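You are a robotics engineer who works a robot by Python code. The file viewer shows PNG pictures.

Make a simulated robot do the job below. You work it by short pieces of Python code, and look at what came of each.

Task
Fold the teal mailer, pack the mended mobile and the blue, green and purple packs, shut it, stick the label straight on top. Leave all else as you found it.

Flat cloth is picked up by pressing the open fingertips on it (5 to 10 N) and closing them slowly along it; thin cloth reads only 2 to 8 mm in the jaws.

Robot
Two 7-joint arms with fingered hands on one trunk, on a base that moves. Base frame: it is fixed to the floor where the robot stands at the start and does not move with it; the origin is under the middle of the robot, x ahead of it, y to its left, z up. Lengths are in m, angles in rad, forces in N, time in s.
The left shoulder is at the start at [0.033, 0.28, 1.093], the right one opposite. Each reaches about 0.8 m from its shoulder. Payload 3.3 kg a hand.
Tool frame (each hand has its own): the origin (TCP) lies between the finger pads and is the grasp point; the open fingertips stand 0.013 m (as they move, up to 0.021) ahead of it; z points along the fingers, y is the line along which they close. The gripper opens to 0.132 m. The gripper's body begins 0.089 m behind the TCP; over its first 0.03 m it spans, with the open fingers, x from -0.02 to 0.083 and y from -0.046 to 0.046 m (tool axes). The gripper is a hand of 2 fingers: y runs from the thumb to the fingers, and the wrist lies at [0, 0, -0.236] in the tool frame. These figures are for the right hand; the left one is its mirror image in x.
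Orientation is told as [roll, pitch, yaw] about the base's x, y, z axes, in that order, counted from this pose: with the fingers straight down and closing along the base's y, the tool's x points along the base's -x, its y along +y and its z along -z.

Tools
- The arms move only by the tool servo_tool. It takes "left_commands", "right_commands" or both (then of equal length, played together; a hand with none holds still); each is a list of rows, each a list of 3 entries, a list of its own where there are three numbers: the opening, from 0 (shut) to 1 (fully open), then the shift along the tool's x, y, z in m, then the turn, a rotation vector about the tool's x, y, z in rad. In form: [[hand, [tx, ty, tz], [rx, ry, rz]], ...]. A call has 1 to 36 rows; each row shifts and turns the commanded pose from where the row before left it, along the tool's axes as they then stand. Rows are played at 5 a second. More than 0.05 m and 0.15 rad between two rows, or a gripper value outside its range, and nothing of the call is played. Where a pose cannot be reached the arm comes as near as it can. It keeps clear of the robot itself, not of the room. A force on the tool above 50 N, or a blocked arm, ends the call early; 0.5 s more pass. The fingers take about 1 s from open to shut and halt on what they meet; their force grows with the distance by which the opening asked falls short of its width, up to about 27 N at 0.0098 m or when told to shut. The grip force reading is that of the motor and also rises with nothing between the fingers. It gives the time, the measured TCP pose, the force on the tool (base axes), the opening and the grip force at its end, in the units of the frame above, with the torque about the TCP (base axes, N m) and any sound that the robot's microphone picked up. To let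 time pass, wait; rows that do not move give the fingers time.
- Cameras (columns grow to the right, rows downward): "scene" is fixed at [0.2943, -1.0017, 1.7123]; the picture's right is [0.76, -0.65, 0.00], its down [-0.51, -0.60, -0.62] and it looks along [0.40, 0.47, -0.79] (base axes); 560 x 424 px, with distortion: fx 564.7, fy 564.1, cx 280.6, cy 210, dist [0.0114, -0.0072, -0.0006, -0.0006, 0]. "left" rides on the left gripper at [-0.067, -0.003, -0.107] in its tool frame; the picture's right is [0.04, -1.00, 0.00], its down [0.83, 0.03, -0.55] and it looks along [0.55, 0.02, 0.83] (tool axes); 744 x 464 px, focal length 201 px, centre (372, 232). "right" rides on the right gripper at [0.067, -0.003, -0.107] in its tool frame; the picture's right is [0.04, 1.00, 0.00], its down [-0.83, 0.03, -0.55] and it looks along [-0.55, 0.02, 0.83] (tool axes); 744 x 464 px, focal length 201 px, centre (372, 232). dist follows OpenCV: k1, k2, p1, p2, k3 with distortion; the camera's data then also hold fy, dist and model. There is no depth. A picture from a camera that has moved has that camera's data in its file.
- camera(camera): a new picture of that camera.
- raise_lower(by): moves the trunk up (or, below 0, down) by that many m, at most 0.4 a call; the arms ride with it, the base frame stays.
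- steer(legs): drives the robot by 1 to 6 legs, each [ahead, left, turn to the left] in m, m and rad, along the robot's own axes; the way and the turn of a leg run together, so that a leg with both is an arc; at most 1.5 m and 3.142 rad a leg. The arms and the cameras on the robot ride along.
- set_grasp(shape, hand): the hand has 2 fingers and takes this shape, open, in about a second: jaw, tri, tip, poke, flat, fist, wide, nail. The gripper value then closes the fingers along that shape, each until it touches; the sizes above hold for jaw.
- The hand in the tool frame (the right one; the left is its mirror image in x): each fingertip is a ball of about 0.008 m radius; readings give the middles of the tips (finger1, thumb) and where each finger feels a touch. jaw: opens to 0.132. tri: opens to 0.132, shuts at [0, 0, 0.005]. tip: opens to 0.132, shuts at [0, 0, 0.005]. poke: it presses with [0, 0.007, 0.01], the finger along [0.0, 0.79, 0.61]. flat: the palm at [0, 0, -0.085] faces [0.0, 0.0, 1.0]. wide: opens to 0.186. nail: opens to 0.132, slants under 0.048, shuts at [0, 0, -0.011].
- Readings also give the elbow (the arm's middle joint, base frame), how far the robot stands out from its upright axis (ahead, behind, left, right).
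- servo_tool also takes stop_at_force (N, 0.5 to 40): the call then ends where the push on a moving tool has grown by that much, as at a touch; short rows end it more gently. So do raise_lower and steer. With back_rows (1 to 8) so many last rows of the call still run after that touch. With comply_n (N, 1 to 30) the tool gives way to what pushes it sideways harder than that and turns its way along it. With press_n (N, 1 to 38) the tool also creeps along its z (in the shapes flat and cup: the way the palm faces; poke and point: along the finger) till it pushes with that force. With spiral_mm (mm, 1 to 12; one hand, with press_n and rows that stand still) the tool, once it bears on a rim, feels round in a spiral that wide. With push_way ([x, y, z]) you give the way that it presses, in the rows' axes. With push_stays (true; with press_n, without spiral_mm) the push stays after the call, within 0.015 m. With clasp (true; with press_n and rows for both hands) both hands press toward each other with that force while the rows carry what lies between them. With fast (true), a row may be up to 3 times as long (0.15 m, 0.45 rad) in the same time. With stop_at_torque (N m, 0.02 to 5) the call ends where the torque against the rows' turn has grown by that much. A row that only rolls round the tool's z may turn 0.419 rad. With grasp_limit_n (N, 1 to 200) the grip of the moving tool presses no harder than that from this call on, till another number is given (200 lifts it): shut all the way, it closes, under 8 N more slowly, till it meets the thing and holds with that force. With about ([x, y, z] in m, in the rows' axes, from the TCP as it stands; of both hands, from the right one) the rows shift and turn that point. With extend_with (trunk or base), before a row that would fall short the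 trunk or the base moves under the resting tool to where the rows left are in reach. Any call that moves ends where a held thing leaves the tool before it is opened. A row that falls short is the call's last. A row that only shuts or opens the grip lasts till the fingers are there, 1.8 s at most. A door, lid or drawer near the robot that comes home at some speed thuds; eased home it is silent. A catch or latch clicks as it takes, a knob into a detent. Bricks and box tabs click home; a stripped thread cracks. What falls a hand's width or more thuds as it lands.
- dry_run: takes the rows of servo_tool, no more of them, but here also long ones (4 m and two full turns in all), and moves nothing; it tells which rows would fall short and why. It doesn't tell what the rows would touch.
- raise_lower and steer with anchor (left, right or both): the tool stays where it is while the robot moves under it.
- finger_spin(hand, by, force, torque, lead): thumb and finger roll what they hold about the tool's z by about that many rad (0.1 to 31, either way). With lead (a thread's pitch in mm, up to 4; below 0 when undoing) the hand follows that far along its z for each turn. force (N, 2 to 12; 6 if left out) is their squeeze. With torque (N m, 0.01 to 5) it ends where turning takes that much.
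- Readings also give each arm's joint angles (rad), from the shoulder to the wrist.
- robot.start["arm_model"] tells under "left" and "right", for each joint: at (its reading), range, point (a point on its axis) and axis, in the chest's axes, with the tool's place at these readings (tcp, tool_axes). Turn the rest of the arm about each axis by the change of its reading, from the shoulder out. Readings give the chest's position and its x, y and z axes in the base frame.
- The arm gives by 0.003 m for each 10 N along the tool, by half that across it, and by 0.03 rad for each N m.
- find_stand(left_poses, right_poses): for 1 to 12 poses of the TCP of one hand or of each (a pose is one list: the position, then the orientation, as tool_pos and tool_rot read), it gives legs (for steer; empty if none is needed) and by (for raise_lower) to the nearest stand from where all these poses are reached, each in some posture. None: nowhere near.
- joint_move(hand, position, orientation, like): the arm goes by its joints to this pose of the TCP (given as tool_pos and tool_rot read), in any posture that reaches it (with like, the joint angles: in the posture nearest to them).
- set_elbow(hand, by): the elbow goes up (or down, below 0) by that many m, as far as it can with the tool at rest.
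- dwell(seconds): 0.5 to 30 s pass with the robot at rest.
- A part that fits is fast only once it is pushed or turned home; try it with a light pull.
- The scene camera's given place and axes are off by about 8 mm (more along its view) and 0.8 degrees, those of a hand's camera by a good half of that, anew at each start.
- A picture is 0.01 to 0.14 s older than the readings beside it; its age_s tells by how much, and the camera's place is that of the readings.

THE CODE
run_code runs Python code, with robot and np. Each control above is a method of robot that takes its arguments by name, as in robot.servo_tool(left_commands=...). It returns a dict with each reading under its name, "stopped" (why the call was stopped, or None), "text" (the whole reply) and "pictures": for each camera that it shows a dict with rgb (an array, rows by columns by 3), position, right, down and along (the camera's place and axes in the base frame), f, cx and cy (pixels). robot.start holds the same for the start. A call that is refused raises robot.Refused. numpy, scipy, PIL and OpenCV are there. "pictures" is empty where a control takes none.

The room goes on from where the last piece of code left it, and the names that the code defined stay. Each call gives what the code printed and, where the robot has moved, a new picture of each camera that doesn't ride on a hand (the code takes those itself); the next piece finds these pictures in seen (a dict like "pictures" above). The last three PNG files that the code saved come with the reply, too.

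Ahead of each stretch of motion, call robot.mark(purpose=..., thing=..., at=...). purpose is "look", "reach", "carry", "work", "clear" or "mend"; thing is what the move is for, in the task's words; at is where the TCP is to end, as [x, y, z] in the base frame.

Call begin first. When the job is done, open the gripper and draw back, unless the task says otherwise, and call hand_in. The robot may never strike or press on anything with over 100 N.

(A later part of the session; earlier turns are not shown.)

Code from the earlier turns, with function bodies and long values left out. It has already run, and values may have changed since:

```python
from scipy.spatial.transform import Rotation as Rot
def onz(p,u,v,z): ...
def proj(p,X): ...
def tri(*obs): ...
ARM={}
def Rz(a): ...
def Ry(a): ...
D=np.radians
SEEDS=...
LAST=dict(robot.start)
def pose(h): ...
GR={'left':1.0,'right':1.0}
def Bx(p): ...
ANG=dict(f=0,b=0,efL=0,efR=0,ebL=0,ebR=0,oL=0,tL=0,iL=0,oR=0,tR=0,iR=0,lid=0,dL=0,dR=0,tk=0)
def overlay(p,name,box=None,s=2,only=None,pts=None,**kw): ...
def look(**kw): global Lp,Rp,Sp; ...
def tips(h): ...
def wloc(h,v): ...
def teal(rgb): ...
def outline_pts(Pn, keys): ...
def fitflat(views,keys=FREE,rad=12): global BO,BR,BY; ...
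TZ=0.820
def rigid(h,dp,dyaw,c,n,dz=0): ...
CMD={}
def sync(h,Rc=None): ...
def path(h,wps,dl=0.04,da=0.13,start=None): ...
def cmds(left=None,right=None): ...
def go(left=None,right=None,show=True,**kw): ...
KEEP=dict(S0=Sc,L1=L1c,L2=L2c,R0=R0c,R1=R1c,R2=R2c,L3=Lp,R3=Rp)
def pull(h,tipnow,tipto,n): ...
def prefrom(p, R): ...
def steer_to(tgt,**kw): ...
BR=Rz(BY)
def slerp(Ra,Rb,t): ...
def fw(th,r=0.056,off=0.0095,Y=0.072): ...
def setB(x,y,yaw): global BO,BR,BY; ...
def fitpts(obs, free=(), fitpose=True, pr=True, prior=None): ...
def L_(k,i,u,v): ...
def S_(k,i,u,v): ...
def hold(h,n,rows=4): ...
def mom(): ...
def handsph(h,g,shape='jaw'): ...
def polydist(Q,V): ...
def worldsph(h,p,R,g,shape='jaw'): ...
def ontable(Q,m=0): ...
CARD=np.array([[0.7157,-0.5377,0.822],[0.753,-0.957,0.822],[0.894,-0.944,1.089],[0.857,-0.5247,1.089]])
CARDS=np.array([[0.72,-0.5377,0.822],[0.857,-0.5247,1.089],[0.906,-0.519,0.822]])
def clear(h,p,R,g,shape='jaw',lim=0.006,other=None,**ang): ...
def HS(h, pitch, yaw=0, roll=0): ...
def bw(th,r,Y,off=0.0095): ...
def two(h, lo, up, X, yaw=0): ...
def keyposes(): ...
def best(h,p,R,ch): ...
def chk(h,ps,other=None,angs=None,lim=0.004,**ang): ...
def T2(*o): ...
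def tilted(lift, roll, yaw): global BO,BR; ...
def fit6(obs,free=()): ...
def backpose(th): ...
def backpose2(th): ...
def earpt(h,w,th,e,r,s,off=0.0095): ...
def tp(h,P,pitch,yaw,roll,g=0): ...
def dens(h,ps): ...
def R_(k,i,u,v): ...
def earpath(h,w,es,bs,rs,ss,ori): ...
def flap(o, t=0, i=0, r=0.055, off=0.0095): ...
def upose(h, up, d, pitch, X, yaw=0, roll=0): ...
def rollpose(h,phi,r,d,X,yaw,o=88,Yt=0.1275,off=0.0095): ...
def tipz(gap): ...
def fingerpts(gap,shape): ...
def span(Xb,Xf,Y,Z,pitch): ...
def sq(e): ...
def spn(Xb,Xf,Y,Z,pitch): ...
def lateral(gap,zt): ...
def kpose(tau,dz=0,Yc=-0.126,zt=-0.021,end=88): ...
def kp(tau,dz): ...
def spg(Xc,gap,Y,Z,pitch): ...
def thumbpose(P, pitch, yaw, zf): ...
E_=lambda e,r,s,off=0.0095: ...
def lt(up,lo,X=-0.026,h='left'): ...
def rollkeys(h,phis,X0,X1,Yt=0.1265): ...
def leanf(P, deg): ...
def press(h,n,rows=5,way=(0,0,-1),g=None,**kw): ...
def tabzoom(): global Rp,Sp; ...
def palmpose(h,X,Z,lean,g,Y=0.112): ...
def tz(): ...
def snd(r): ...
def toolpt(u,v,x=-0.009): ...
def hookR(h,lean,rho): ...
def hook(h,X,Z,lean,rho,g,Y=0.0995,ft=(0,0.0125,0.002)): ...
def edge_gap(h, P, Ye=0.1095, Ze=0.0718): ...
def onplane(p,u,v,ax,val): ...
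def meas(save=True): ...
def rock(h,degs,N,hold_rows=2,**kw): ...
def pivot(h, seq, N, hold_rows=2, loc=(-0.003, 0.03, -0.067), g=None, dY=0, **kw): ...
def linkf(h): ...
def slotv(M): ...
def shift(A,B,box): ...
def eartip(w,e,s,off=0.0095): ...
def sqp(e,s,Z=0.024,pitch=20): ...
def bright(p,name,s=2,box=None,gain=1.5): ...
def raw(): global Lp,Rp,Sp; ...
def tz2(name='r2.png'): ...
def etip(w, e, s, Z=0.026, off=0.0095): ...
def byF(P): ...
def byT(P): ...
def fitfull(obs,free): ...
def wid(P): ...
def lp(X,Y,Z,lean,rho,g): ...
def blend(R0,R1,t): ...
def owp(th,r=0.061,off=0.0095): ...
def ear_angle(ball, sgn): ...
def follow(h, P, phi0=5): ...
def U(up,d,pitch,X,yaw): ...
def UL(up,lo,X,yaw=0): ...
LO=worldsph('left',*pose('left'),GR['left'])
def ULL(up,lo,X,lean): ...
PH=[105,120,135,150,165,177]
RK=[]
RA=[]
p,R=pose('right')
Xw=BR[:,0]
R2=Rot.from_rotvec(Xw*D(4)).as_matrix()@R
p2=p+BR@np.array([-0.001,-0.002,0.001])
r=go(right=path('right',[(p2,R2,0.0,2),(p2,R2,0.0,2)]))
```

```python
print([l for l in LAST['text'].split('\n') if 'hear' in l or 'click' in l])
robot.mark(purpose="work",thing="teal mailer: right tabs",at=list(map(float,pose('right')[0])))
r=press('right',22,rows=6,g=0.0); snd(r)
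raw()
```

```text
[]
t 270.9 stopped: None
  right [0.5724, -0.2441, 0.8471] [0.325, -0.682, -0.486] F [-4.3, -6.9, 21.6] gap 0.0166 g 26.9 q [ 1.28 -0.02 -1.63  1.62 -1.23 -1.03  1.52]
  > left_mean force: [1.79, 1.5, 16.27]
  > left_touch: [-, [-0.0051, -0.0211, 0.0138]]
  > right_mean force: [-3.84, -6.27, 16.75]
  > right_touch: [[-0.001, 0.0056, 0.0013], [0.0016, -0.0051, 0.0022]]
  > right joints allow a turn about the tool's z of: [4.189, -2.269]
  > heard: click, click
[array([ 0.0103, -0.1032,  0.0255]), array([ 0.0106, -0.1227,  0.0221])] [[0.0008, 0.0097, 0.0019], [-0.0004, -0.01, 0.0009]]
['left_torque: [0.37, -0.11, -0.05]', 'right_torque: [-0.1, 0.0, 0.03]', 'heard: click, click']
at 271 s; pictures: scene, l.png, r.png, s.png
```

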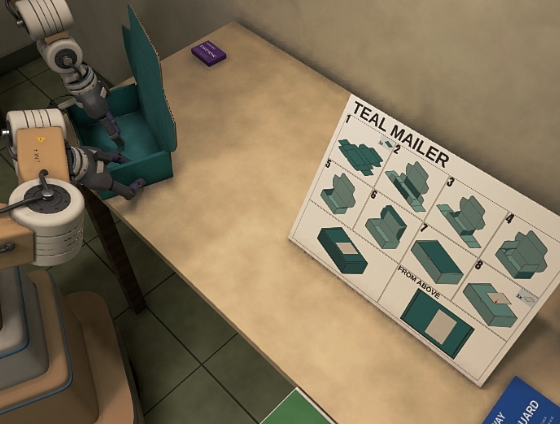

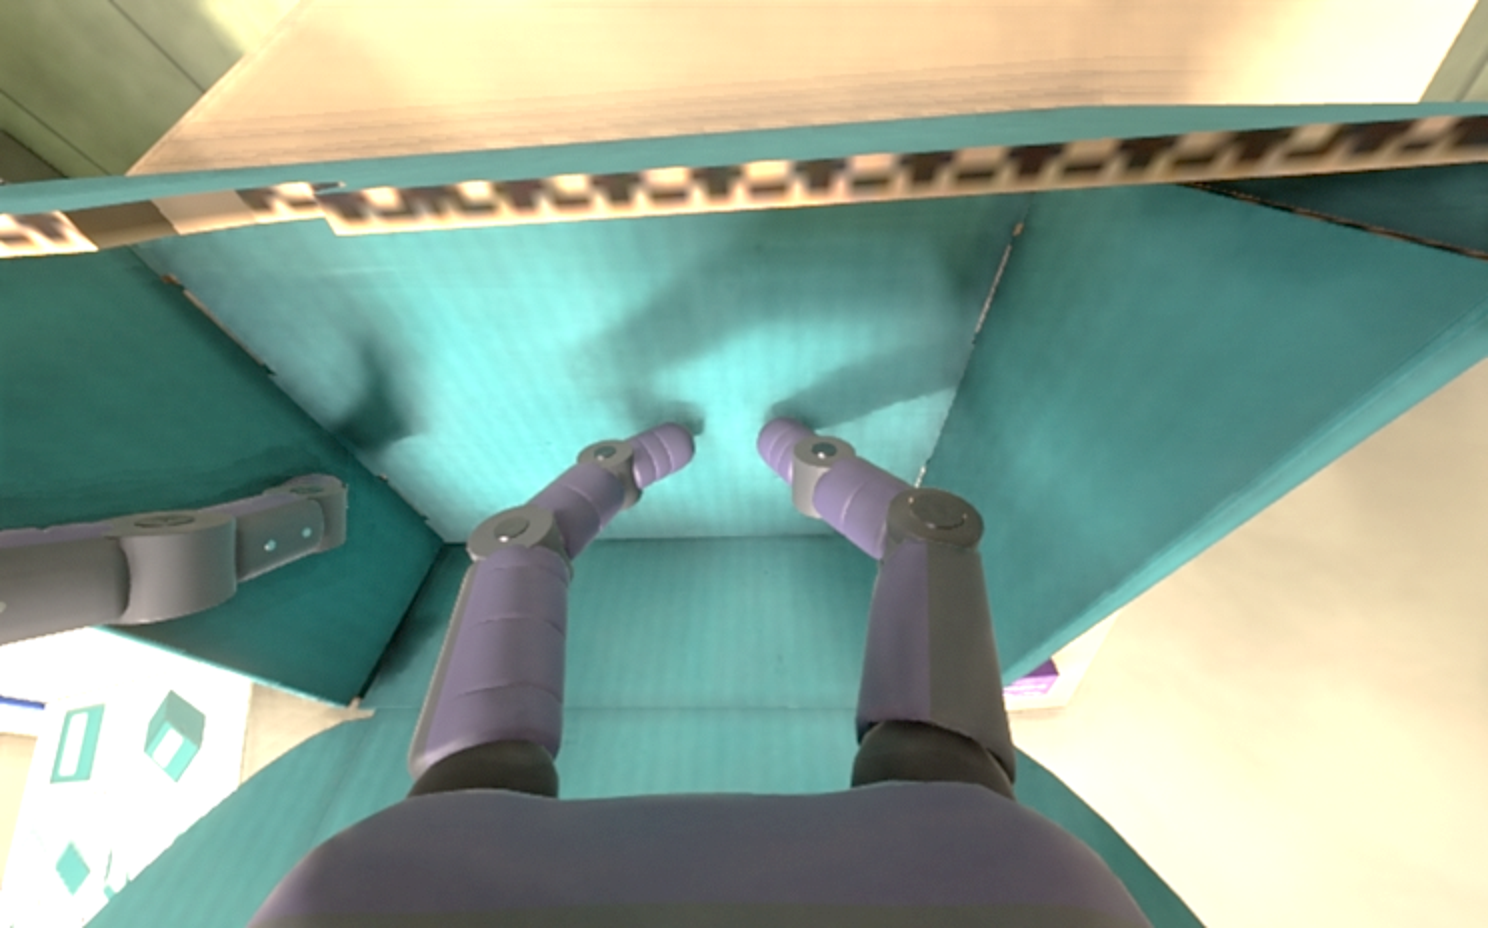

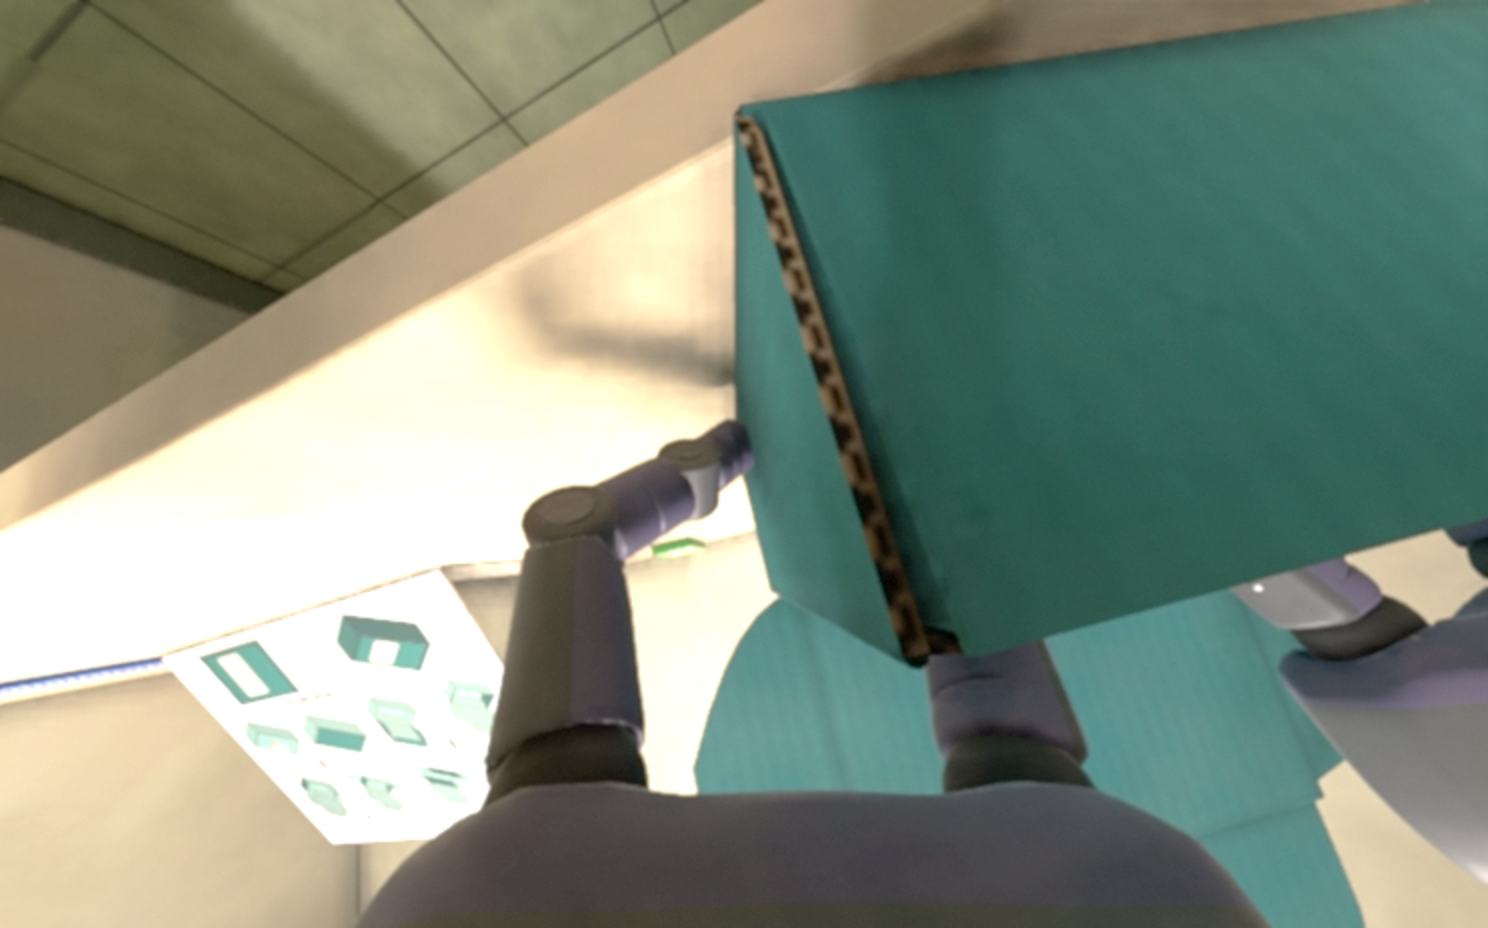

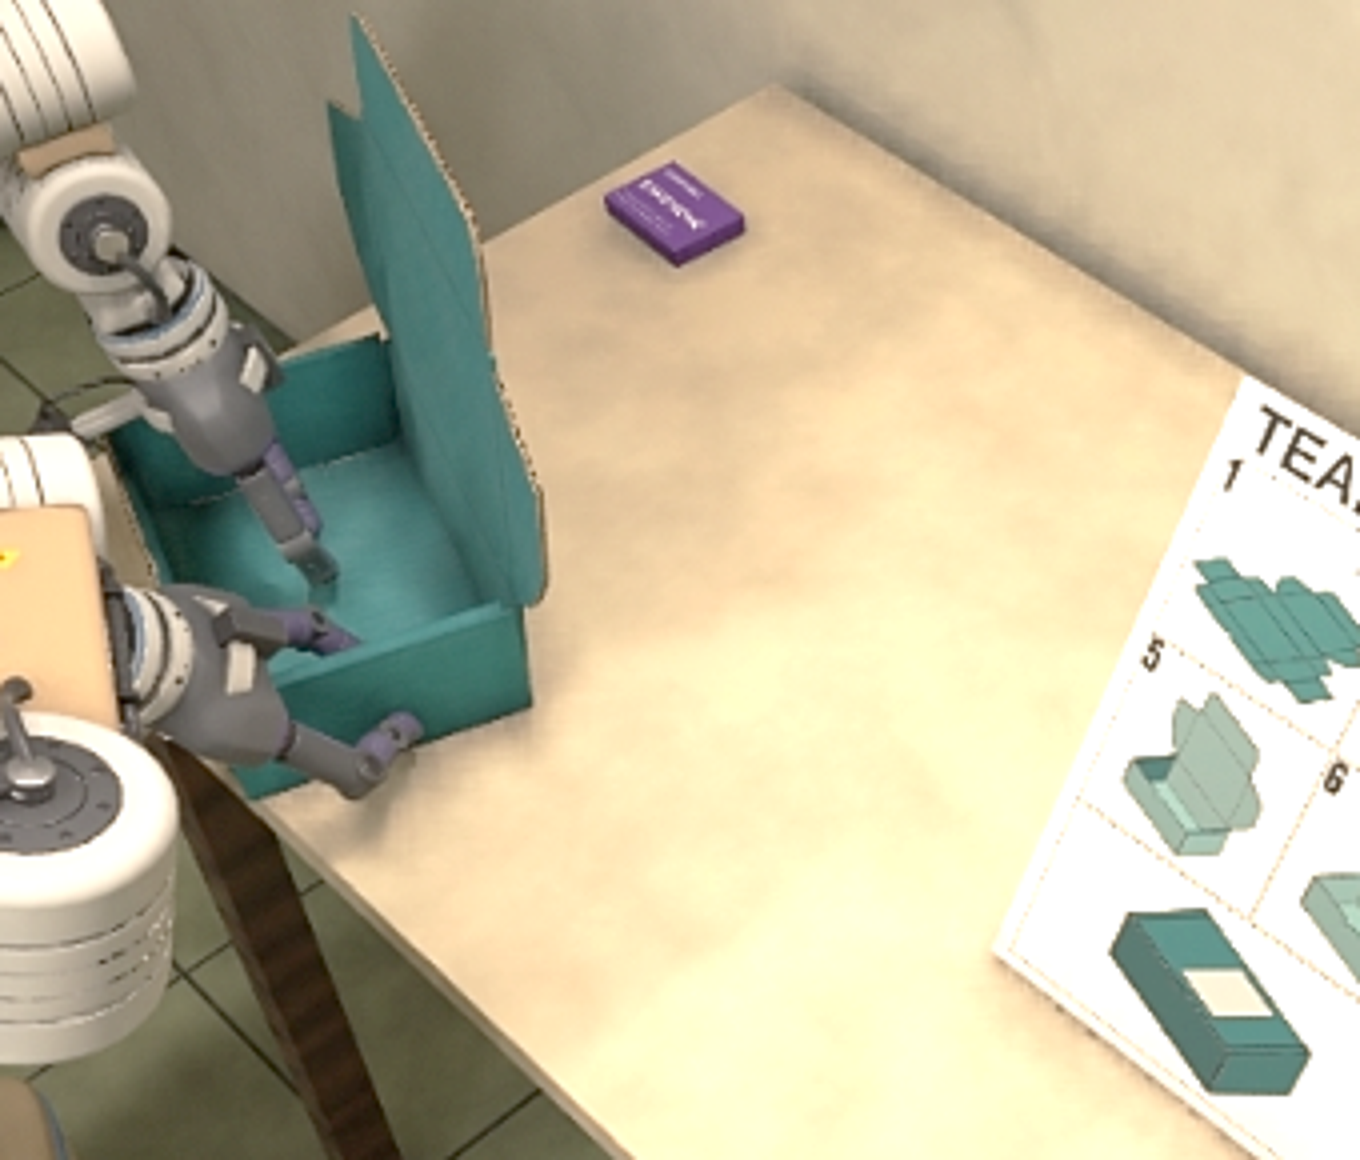

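```python
ANG.update(oR=90.5,tR=88,iR=92,efR=90,ebR=90)
for k,v in KEEP.items(): print(k,np.round(v['position'],3),np.round(v['along'],2),np.round(v['right'],2),v['rgb'].shape)
from PIL import Image
def sheet(keys,name,s=1.0):
    ims=[Image.fromarray(np.array(KEEP[k]['rgb']).astype(np.uint8)) for k in keys]
    w=max(i.width for i in ims); h=max(i.height for i in ims)
    S=Image.new('RGB',(w*2,h*((len(ims)+1)//2)))
    for n,i in enumerate(ims): S.paste(i,((n%2)*w,(n//2)*h))
    S.save(name)
sheet(['S0','R0','L1','R1'],'a.png'); sheet(['L2','R2','L3','R3','L4','R4'],'b.png')
```

```text
S0 [ 0.307 -0.998  1.701] [ 0.4   0.47 -0.79] [ 0.76 -0.65 -0.  ] (424, 560, 3)
L1 [ 0.582 -0.294  1.216] [-0.56  0.01 -0.83] [-0.02 -1.    0.  ] (464, 744, 3)
L2 [ 0.508 -0.103  0.992] [ 0.21 -0.55 -0.81] [ 0.97 -0.02  0.26] (464, 744, 3)
R0 [ 0.303 -0.411  1.114] [ 0.56  0.03 -0.83] [-0.04  1.    0.01] (464, 744, 3)
R1 [ 0.547 -0.687  1.213] [ 0.56  0.05 -0.83] [-0.07  1.    0.01] (464, 744, 3)
R2 [ 0.572 -0.429  0.981] [ 0.52  0.7  -0.49] [-0.8   0.59 -0.01] (464, 744, 3)
L3 [0.743 0.042 0.933] [-0.06 -0.56 -0.83] [ 1.   -0.03 -0.04] (464, 744, 3)
R3 [ 0.662 -0.463  0.917] [ 0.81  0.09 -0.59] [-0.07  1.    0.05] (464, 744, 3)
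L4 [0.632 0.145 0.975] [ 0.37 -0.61 -0.7 ] [-0.8   0.17 -0.57] (464, 744, 3)
R4 [ 0.436 -0.361  1.003] [ 0.16  0.8  -0.58] [-0.98  0.08 -0.16] (464, 744, 3)
at 271 s; pictures: a.png, b.png
```

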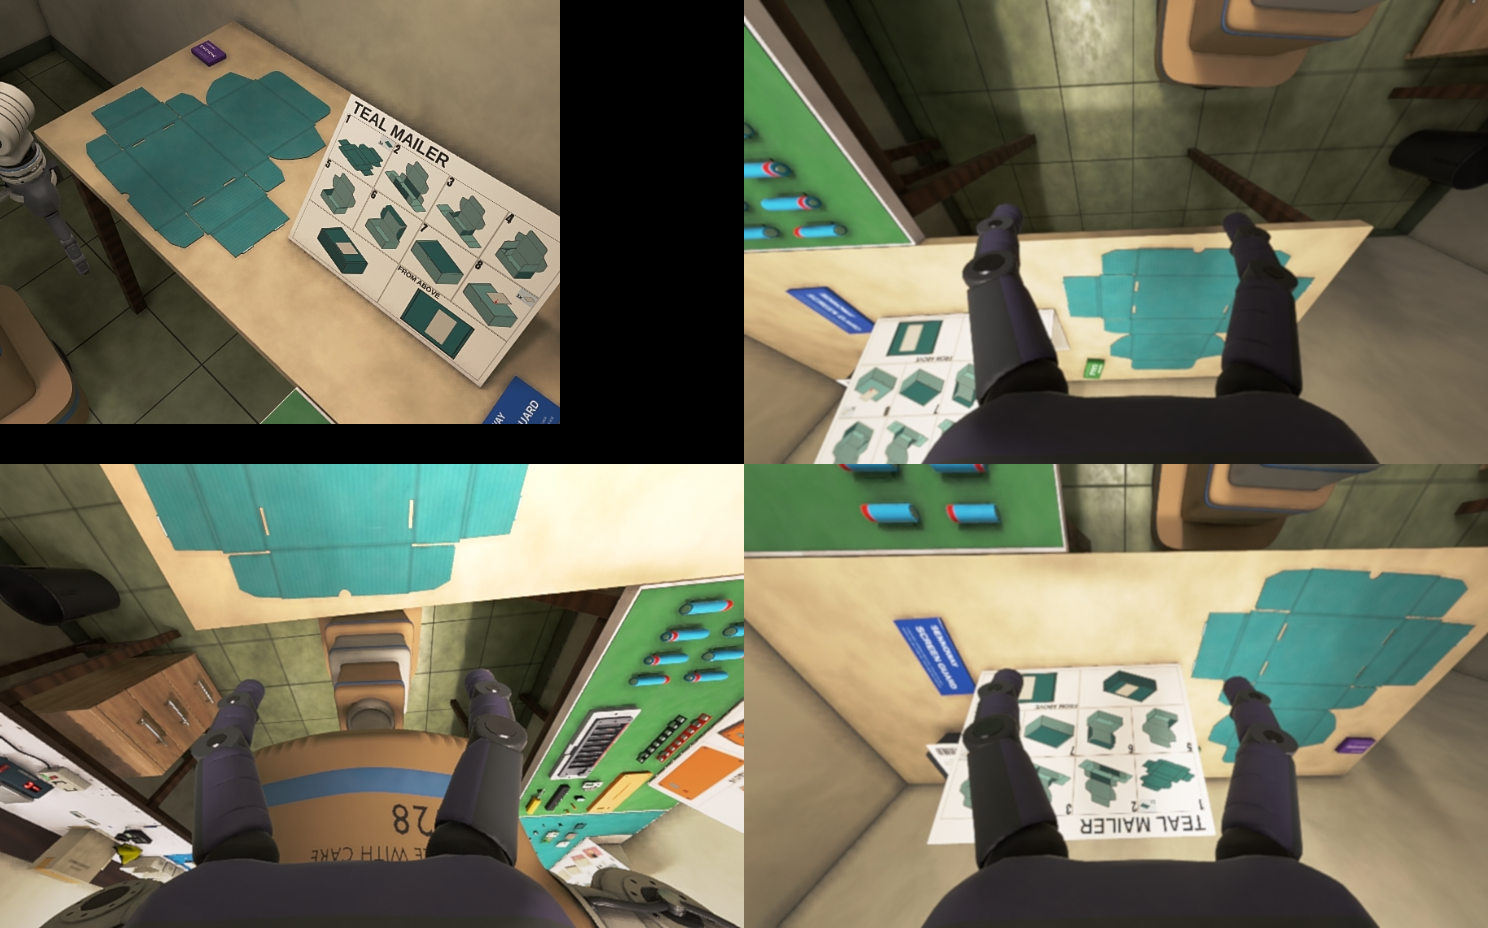

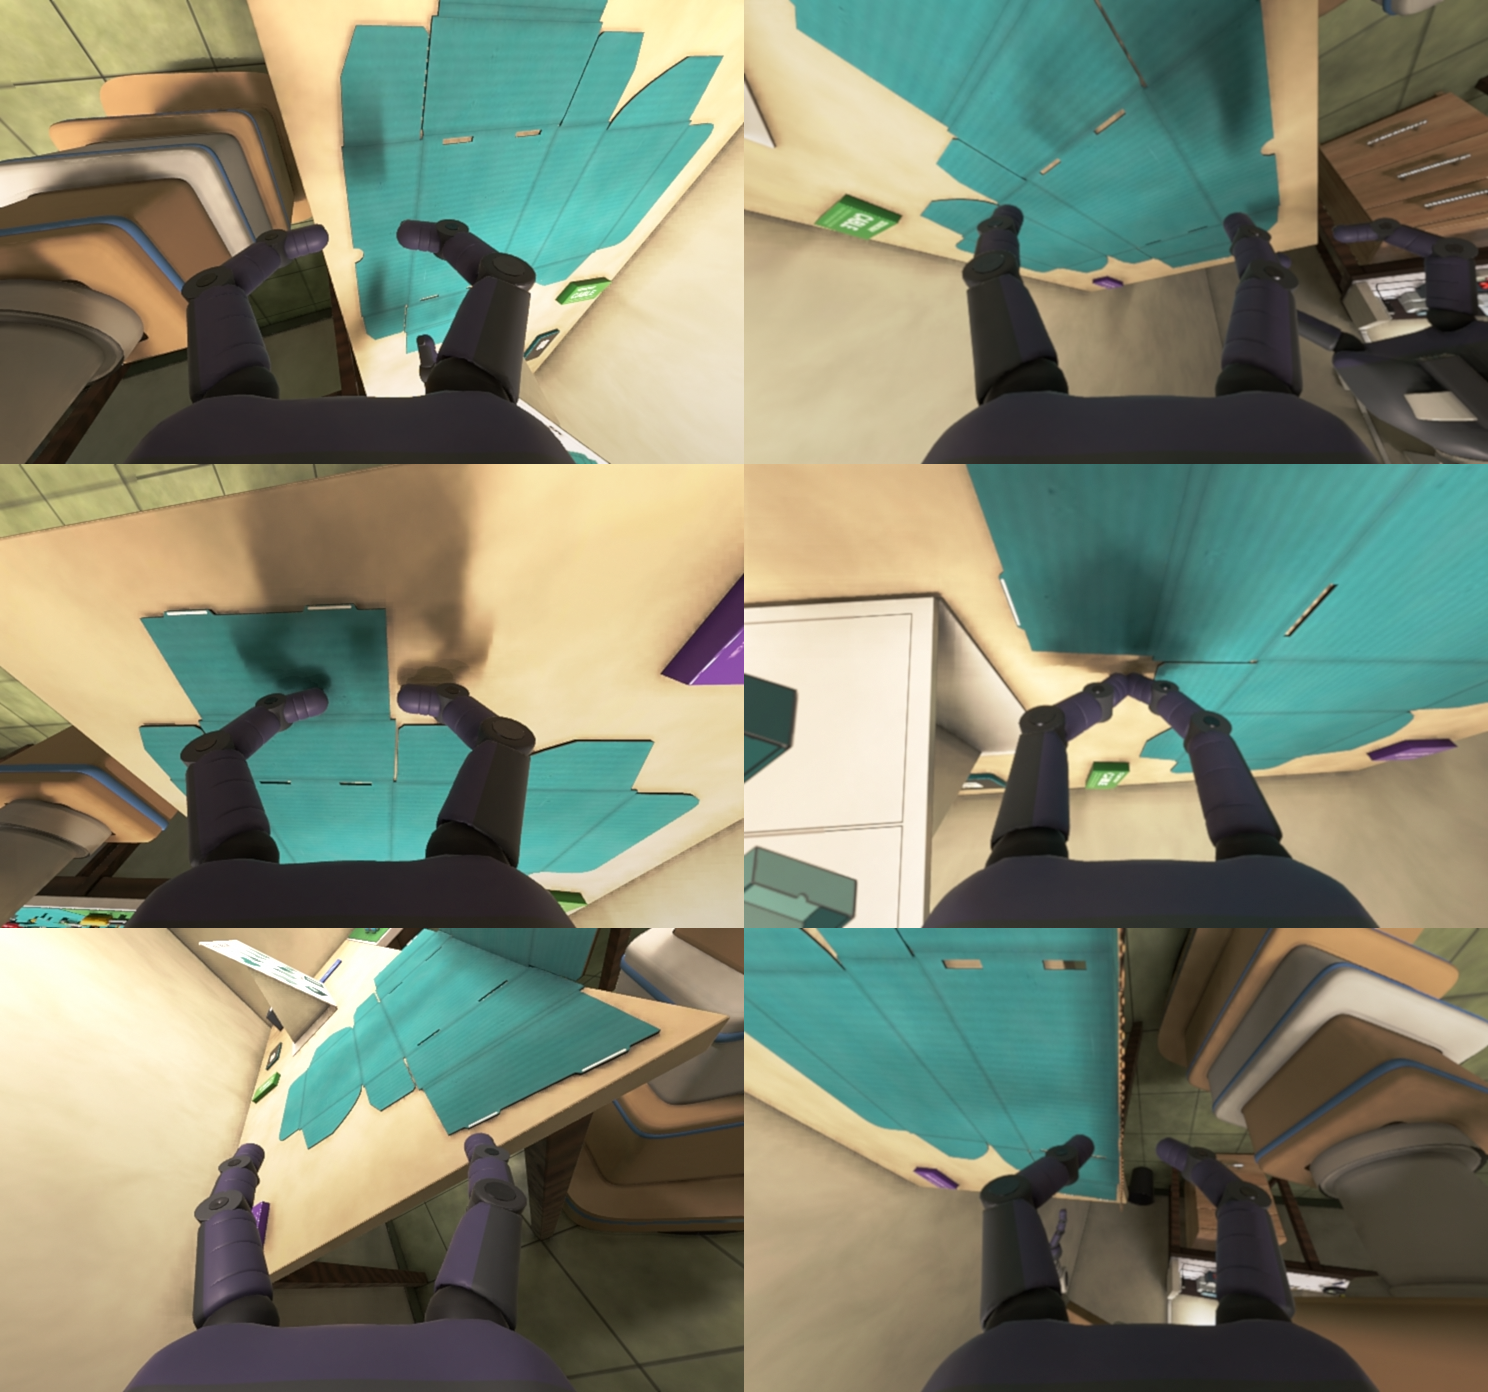

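```python
print(CARD,CARDS)
def zoomsheet(items,name,W_=500):
    from PIL import ImageDraw
    ims=[]
    for k,box in items:
        P=KEEP[k] if isinstance(k,str) else k
        im=Image.fromarray(np.array(P['rgb']).astype(np.uint8)).crop(box); s=W_/im.width
        im=im.resize((W_,int(im.height*s)),Image.BICUBIC); d=ImageDraw.Draw(im); d.text((3,3),f'{k if isinstance(k,str) else ""} {box} s={s:.2f}',fill=(255,0,0)); ims.append(im)
    h=max(i.height for i in ims); nc=min(3,len(ims))
    S=Image.new('RGB',(W_*nc,h*((len(ims)+nc-1)//nc)))
    for n,i in enumerate(ims): S.paste(i,((n%nc)*W_,(n//nc)*h))
    S.save(name)
zoomsheet([('L2',(515,270,615,370)),('L4',(230,80,330,180)),('R3',(200,260,300,360)),('R3',(320,270,420,370)),('R2',(65,165,165,265)),('R0',(300,320,400,420))],'a.png')
```

```text
[[ 0.7157 -0.5377  0.822 ]
 [ 0.753  -0.957   0.822 ]
 [ 0.894  -0.944   1.089 ]
 [ 0.857  -0.5247  1.089 ]] [[ 0.72   -0.5377  0.822 ]
 [ 0.857  -0.5247  1.089 ]
 [ 0.906  -0.519   0.822 ]]
at 271 s; pictures: a.png
```

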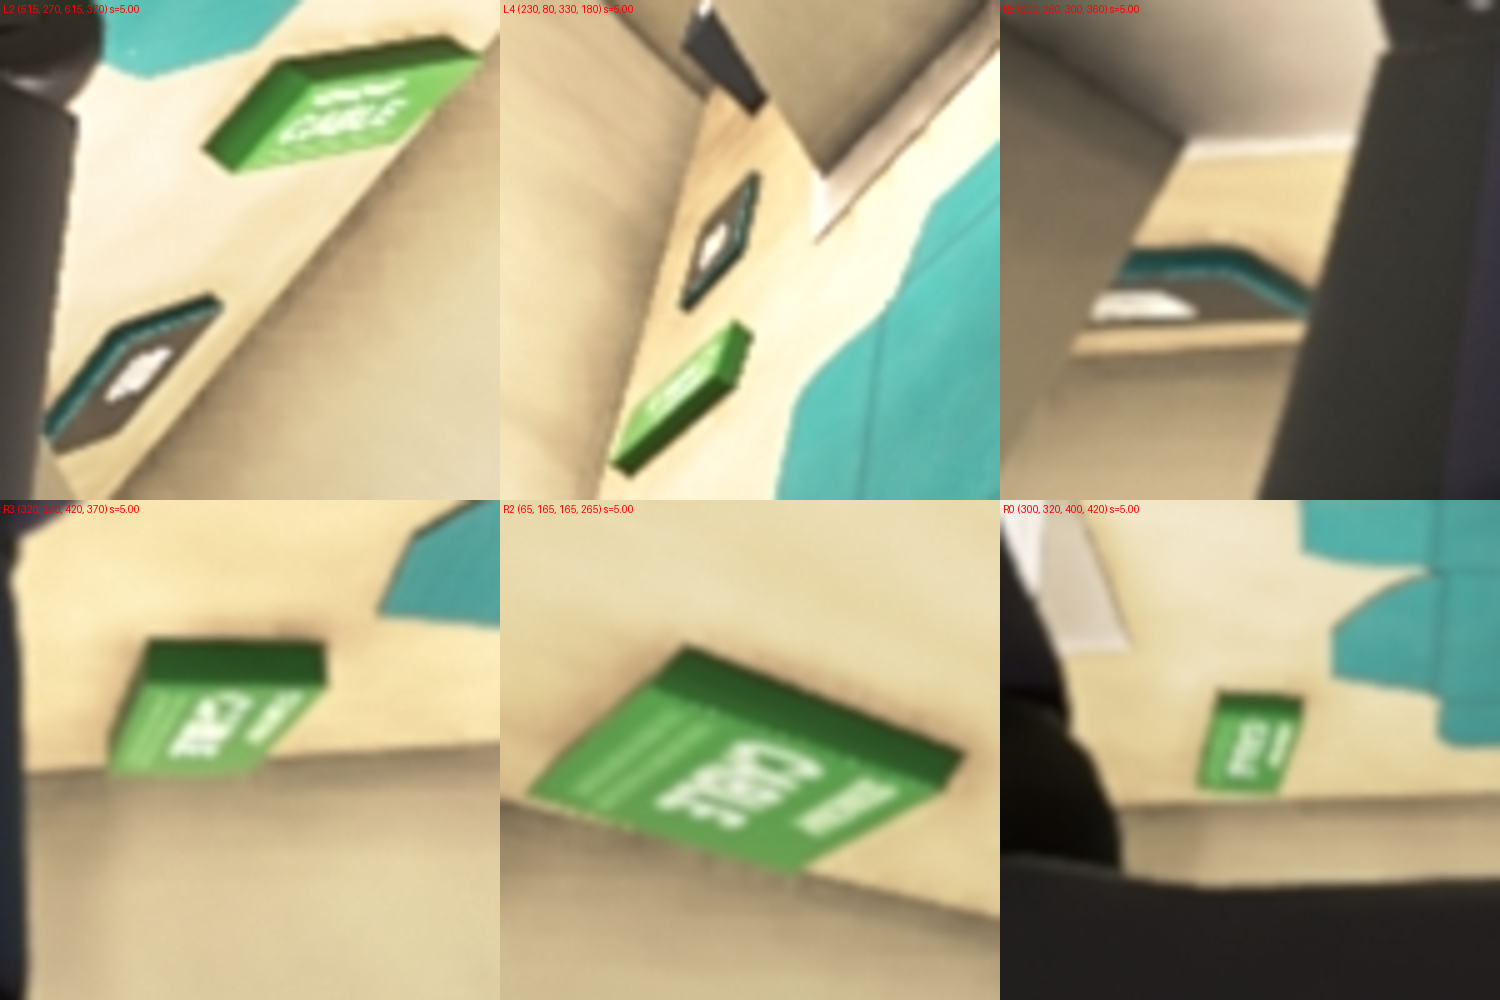

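```python
from scipy.optimize import least_squares
def corner(c,sx,sy,top): return np.array([c[0],c[1],TZ])+Rz(c[2])@np.array([sx*c[3]/2,sy*c[4]/2,c[5]*top])
def fitcub(obs,c0,fix=()):
    c0=np.array(c0,float); fr=[i for i in range(6) if i not in fix]
    def res(v):
        c=c0.copy(); c[fr]=v
        return np.concatenate([proj(KEEP[k] if isinstance(k,str) else k,corner(c,*s))[0]-np.array([u,w]) for k,s,u,w in obs])
    o=least_squares(res,c0[fr],loss='soft_l1'); c=c0.copy(); c[fr]=o.x
    print(np.round(c,4),'res',np.round(res(o.x),1).tolist()); return c
ITEM={}
OG=[('R3',(-1,-1,0),349.1,297.1),('R3',(-1,1,0),384.5,298.1),('R3',(-1,1,1),384.9,306.5),('R3',(-1,-1,1),348.1,306.1),('R3',(1,-1,1),340.9,324.1),('R3',(1,1,1),369.5,324.1),
('R2',(-1,-1,0),102.1,193.5),('R2',(-1,1,0),157.5,215.1),('R2',(-1,1,1),153.1,222.5),('R2',(-1,-1,1),95.1,201.9),('R2',(1,-1,1),69.9,223.1),('R2',(1,1,1),123.9,239.5),
('R0',(-1,-1,0),343.1,357.9),('R0',(-1,1,0),360.1,358.9),('R0',(1,-1,1),338.9,377.5),('R0',(1,1,1),355.1,377.9),
('L2',(-1,1,0),570.1,281.9),('L2',(1,1,0),603.9,276.5),('L2',(1,1,1),610.5,280.9),('L2',(-1,1,1),575.5,285.9),('L2',(-1,-1,0),555.1,299.1),('L2',(-1,-1,1),561.1,304.1)]
ITEM['green']=fitcub(OG,[0.99,-0.46,0,0.09,0.05,0.02])
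OM=[('L2',(-1,1,0),536.9,335.1),('L2',(1,1,0),557.1,328.1),('L2',(1,1,1),559.3,330.1),('L2',(-1,-1,0),523.1,355.1),('L2',(1,-1,1),537.5,355.1),
('L4',(-1,-1,0),281.1,113.9),('L4',(-1,1,0),279.1,128.1),('L4',(1,1,0),267.1,141.9),('L4',(1,-1,1),270.5,122.5),('R3',(-1,1,0),247.5,308.9),('R3',(-1,1,1),248.5,314.5)]
ITEM['mobile']=fitcub(OM,[1.0,-0.72,0,0.07,0.14,0.01])
zoomsheet([('S0',(180,25,240,85)),('R1',(580,255,640,315)),('L3',(644,100,744,240)),('R1',(140,140,250,250)),('R0',(35,260,145,370)),('S0',(460,360,560,424)),],'a.png')
zoomsheet([('R1',(170,250,240,320)),('R0',(70,350,130,410)),('L4',(250,60,300,110))],'b.png')
```

```text
[ 1.0145 -0.4533 -0.1527  0.1086  0.0535  0.0133] res [-1.2, 0.3, -1.3, -0.0, -0.9, 0.7, -0.3, 0.7, -0.7, -0.0, -0.9, -0.3, 0.5, -0.6, 0.6, -0.6, 0.1, -0.1, 0.2, -0.4, 0.7, -0.1, -0.1, -1.2, 0.1, -1.3, 0.6, -0.9, 0.2, -0.6, 0.3, 0.1, 0.3, -0.7, -0.0, -0.4, 0.9, -0.3, 2.1, 0.2, -0.3, -0.0, -0.0, 0.0]
[ 1.0262 -0.6899  0.0083  0.0619  0.1304  0.008 ] res [1.0, -1.2, -0.8, -0.4, 0.1, 0.4, -3.9, 3.1, 0.8, -0.2, 1.0, 1.3, -0.6, 2.3, 0.8, -0.3, 0.1, 1.6, 0.6, -0.2, -2.0, -0.4]
at 271 s; pictures: a.png, b.png
```

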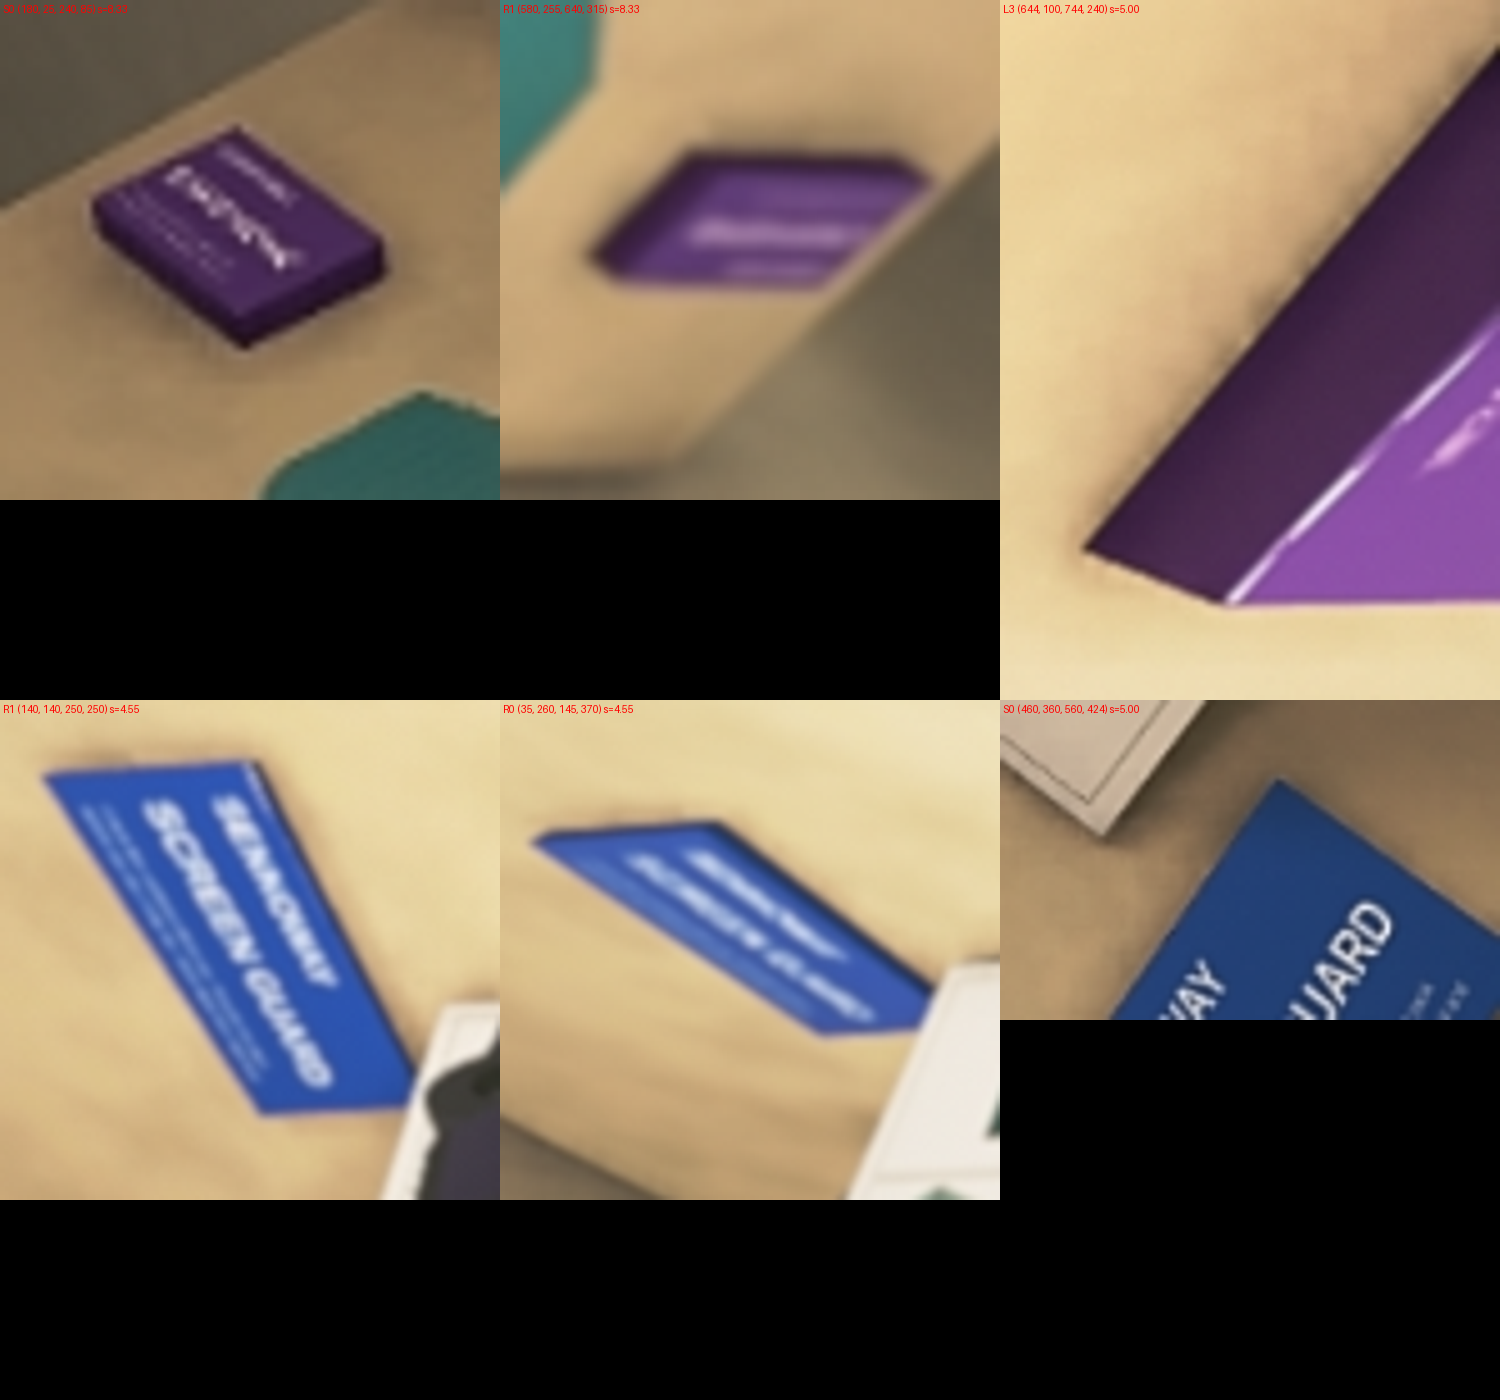

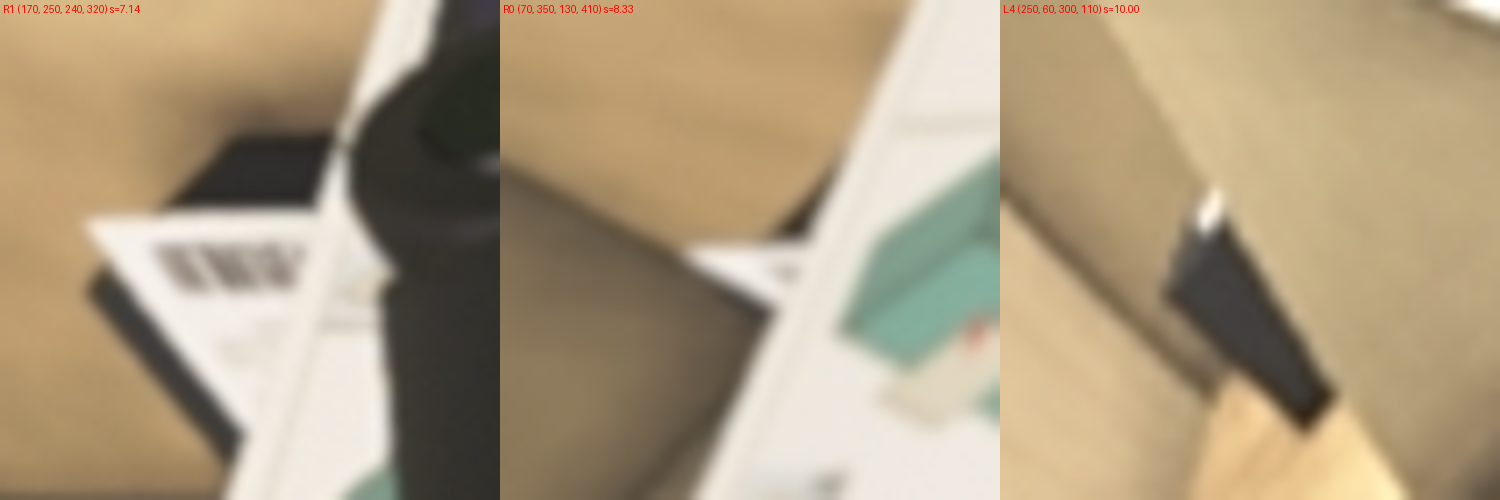

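```python
def pk(box,s,x,y): return box[0]+x/s-0.5,box[1]+y/s-0.5
b=(180,25);s=8.333
OP=[('S0',(1,1,1),*pk(b,s,237,125)),('S0',(-1,1,1),*pk(b,s,90,198)),('S0',(-1,1,0),*pk(b,s,97,232)),('S0',(-1,-1,0),*pk(b,s,245,351)),('S0',(-1,-1,1),*pk(b,s,240,318)),('S0',(1,-1,1),*pk(b,s,385,238)),('S0',(1,-1,0),*pk(b,s,388,272))]
b=(580,255)
OP+=[('R1',(-1,-1,0),*pk(b,s,190,150)),('R1',(-1,1,0),*pk(b,s,400,155)),('R1',(-1,1,1),*pk(b,s,437,180)),('R1',(1,1,1),*pk(b,s,325,290)),('R1',(1,-1,1),*pk(b,s,120,288)),('R1',(1,-1,0),*pk(b,s,85,255))]
b=(644,100)
OP+=[('L3',(-1,-1,0),*pk(b,5,82,548)),('L3',(-1,-1,1),*pk(b,5,225,606))]
ITEM['purple']=fitcub(OP,[0.93,0.02,0,0.056,0.075,0.015])
s=4.545;b=(140,140)
OB=[('R1',(-1,-1,1),*pk(b,s,40,75)),('R1',(-1,1,1),*pk(b,s,243,63)),('R1',(-1,1,0),*pk(b,s,260,60)),('R1',(1,-1,1),*pk(b,s,260,416))]
b=(35,260)
OB+=[('R0',(-1,-1,1),*pk(b,s,28,143)),('R0',(-1,-1,0),*pk(b,s,48,132)),('R0',(-1,1,0),*pk(b,s,222,121)),('R0',(1,-1,1),*pk(b,s,322,337)),('S0',(1,1,1),*pk((460,360),5,278,77))]
ITEM['blue']=fitcub(OB,[0.73,-1.04,0,0.17,0.09,0.008])
s=7.143;b=(170,250)
print('label nr',tri((KEEP['R1'],*pk(b,s,82,222)),(KEEP['R0'],*pk((70,350),8.333,180,248))))
print('block near right bottom',onz(KEEP['R1'],*pk(b,s,232,135),TZ),'top',onz(KEEP['R1'],*pk(b,s,85,290),0.897))
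print('block L4',onz(KEEP['L4'],*pk((250,60),10,305,437),TZ),onz(KEEP['L4'],*pk((250,60),10,340,398),TZ))
for h in ARM:
    print(h); print(np.round(ARM[h]['pt'],3).tolist()); print(np.round(ARM[h]['ax'],2).tolist()); print(np.round(ARM[h]['lim'],2).tolist(),ARM[h]['q0'])
print(SEEDS)
print(robot.start['text'])
```

```text
[0.9308 0.0182 0.0289 0.053  0.0725 0.0132] res [-0.1, -0.0, 0.7, -0.2, 0.5, 0.1, 0.3, -0.6, 0.4, -1.1, -0.0, -0.4, 0.0, -0.1, 0.0, -0.1, -0.1, -0.2, 0.7, 0.3, 0.1, 0.2, 0.3, -0.1, 0.3, 0.3, 0.0, 0.1, -0.3, -0.1]
[ 0.7399 -1.0325  0.1436  0.1633  0.0891  0.0081] res [-2.3, 1.0, 0.3, -0.3, -0.3, -0.6, -0.5, 0.2, 0.3, 0.1, 1.0, -0.5, 1.2, -1.4, 1.2, -0.2, 0.3, 0.7]
label nr (array([ 0.9126, -1.0852,  0.8978]), [0.0015, 0.0015])
block near right bottom [ 0.9535 -1.1065  0.82  ] top [ 0.9472 -1.0987  0.897 ]
block L4 [ 1.0475 -0.9741  0.82  ] [ 1.0216 -0.9738  0.82  ]
left
[[0.016, 0.216, 0.0], [0.016, 0.282, 0.0], [0.072, 0.267, 0.066], [0.197, 0.204, 0.216], [0.199, 0.004, 0.217], [0.252, -0.006, 0.171], [0.256, -0.006, 0.116]]
[[-0.0, -1.0, 0.0], [-0.77, 0.0, 0.64], [-0.63, 0.17, -0.76], [0.77, 0.0, -0.64], [-0.64, 0.13, -0.76], [0.19, 0.98, 0.01], [-0.07, 0.0, 1.0]]
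[[-1.15, 2.97], [-0.4, 2.57], [-2.57, 2.57], [0.03, 2.51], [-1.47, 1.47], [-2.01, 2.01], [-3.0, 3.0]] [ 2.441  -0.1754 -1.5753  1.5293 -1.4279  0.7962 -1.3783]
right
[[0.016, -0.212, 0.001], [0.016, -0.278, 0.001], [0.039, -0.328, 0.07], [0.117, -0.433, 0.228], [0.303, -0.359, 0.22], [0.34, -0.399, 0.175], [0.344, -0.399, 0.12]]
[[-0.0, -1.0, 0.0], [-0.95, 0.0, 0.31], [0.25, -0.57, 0.78], [-0.27, 0.74, 0.62], [0.39, -0.51, 0.77], [0.76, 0.65, 0.05], [0.07, -0.0, -1.0]]
[[-1.15, 2.97], [-0.4, 2.57], [-2.57, 2.57], [0.03, 2.51], [-1.47, 1.47], [-2.01, 2.01], [-3.0, 3.0]] [-0.3185  2.5368  0.4629  1.7167 -1.2549  0.8322  0.7119]
{'left': [[2.44, -0.17, -1.57, 1.53, -1.43, 0.8, -1.38], [0.5, 0.5, 0, 1.3, 0, -1.5, 0], [0.8, 1.0, -0.3, 1.3, -0.8, -1, 0], [1.2, 0.8, -1, 1.3, -1, -0.5, 0], [0.3, 1.3, 0.2, 1.3, -1, -0.5, 1.5], [0.3, 1.3, 0.2, 1.3, -1, -0.5, -1.5]], 'right': [[2.44, -0.17, -1.57, 1.53, -1.43, 0.8, -1.38], [0.5, 0.5, 0, 1.3, 0, -1.5, 0], [0.8, 1.0, -0.3, 1.3, -0.8, -1, 0], [1.2, 0.8, -1, 1.3, -1, -0.5, 0], [0.3, 1.3, 0.2, 1.3, -1, -0.5, 1.5], [0.3, 1.3, 0.2, 1.3, -1, -0.5, -1.5]]}
t: 0.0
left_tool_pos: [0.2834, -0.0103, 1.0086]
left_tool_rot: [0.001, 0.001, 0.0]
left_force: [0.6, 0.3, -0.2]
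left_torque: [-0.02, -0.01, 0.05]
left_finger_gap: 0.1318
left_grasp_force: 0.0
left_shape: jaw
left_fingertips: [[0.0009, 0.0745, 0.005], [-0.0001, -0.0753, 0.0059]]
left_joint angles: [2.442, -0.175, -1.576, 1.529, -1.428, 0.796, -1.379]
left_elbow: [0.2284, 0.2025, 1.2941]
right_tool_pos: [0.3722, -0.4025, 1.0055]
right_tool_rot: [0.001, 0.002, -0.001]
right_force: [0.0, 0.1, -0.6]
right_torque: [0.03, -0.01, 0.01]
right_finger_gap: 0.1321
right_grasp_force: 0.1
right_shape: jaw
right_fingertips: [[0.0005, 0.0752, 0.0046], [-0.0006, -0.0743, 0.0054]]
right_joint angles: [-0.318, 2.538, 0.463, 1.717, -1.255, 0.833, 0.712]
right_elbow: [0.1494, -0.4332, 1.312]
trunk travel left (down, up): [-0.375, 0.386]
robot x, y, heading: [0.0027, -0.0007, -0.005]
stands out: [0.421, 0.28, 0.338, 0.512]
chest position: [0.0173, -0.0025, 1.0942]
chest axes: [[0.9978, 0.0001, -0.0668], [0.0, 1.0, 0.0019], [0.0668, -0.0018, 0.9978]]
at 271 s; pictures: none, as the robot has not moved
```

```python
bright(KEEP['L1'],'a.png',2,gain=1.3); bright(KEEP['R0'],'b.png',2,gain=1.3); bright(KEEP['L2'],'c.png',2,gain=1.1)
```

```text
at 271 s; pictures: a.png, b.png, c.png
```

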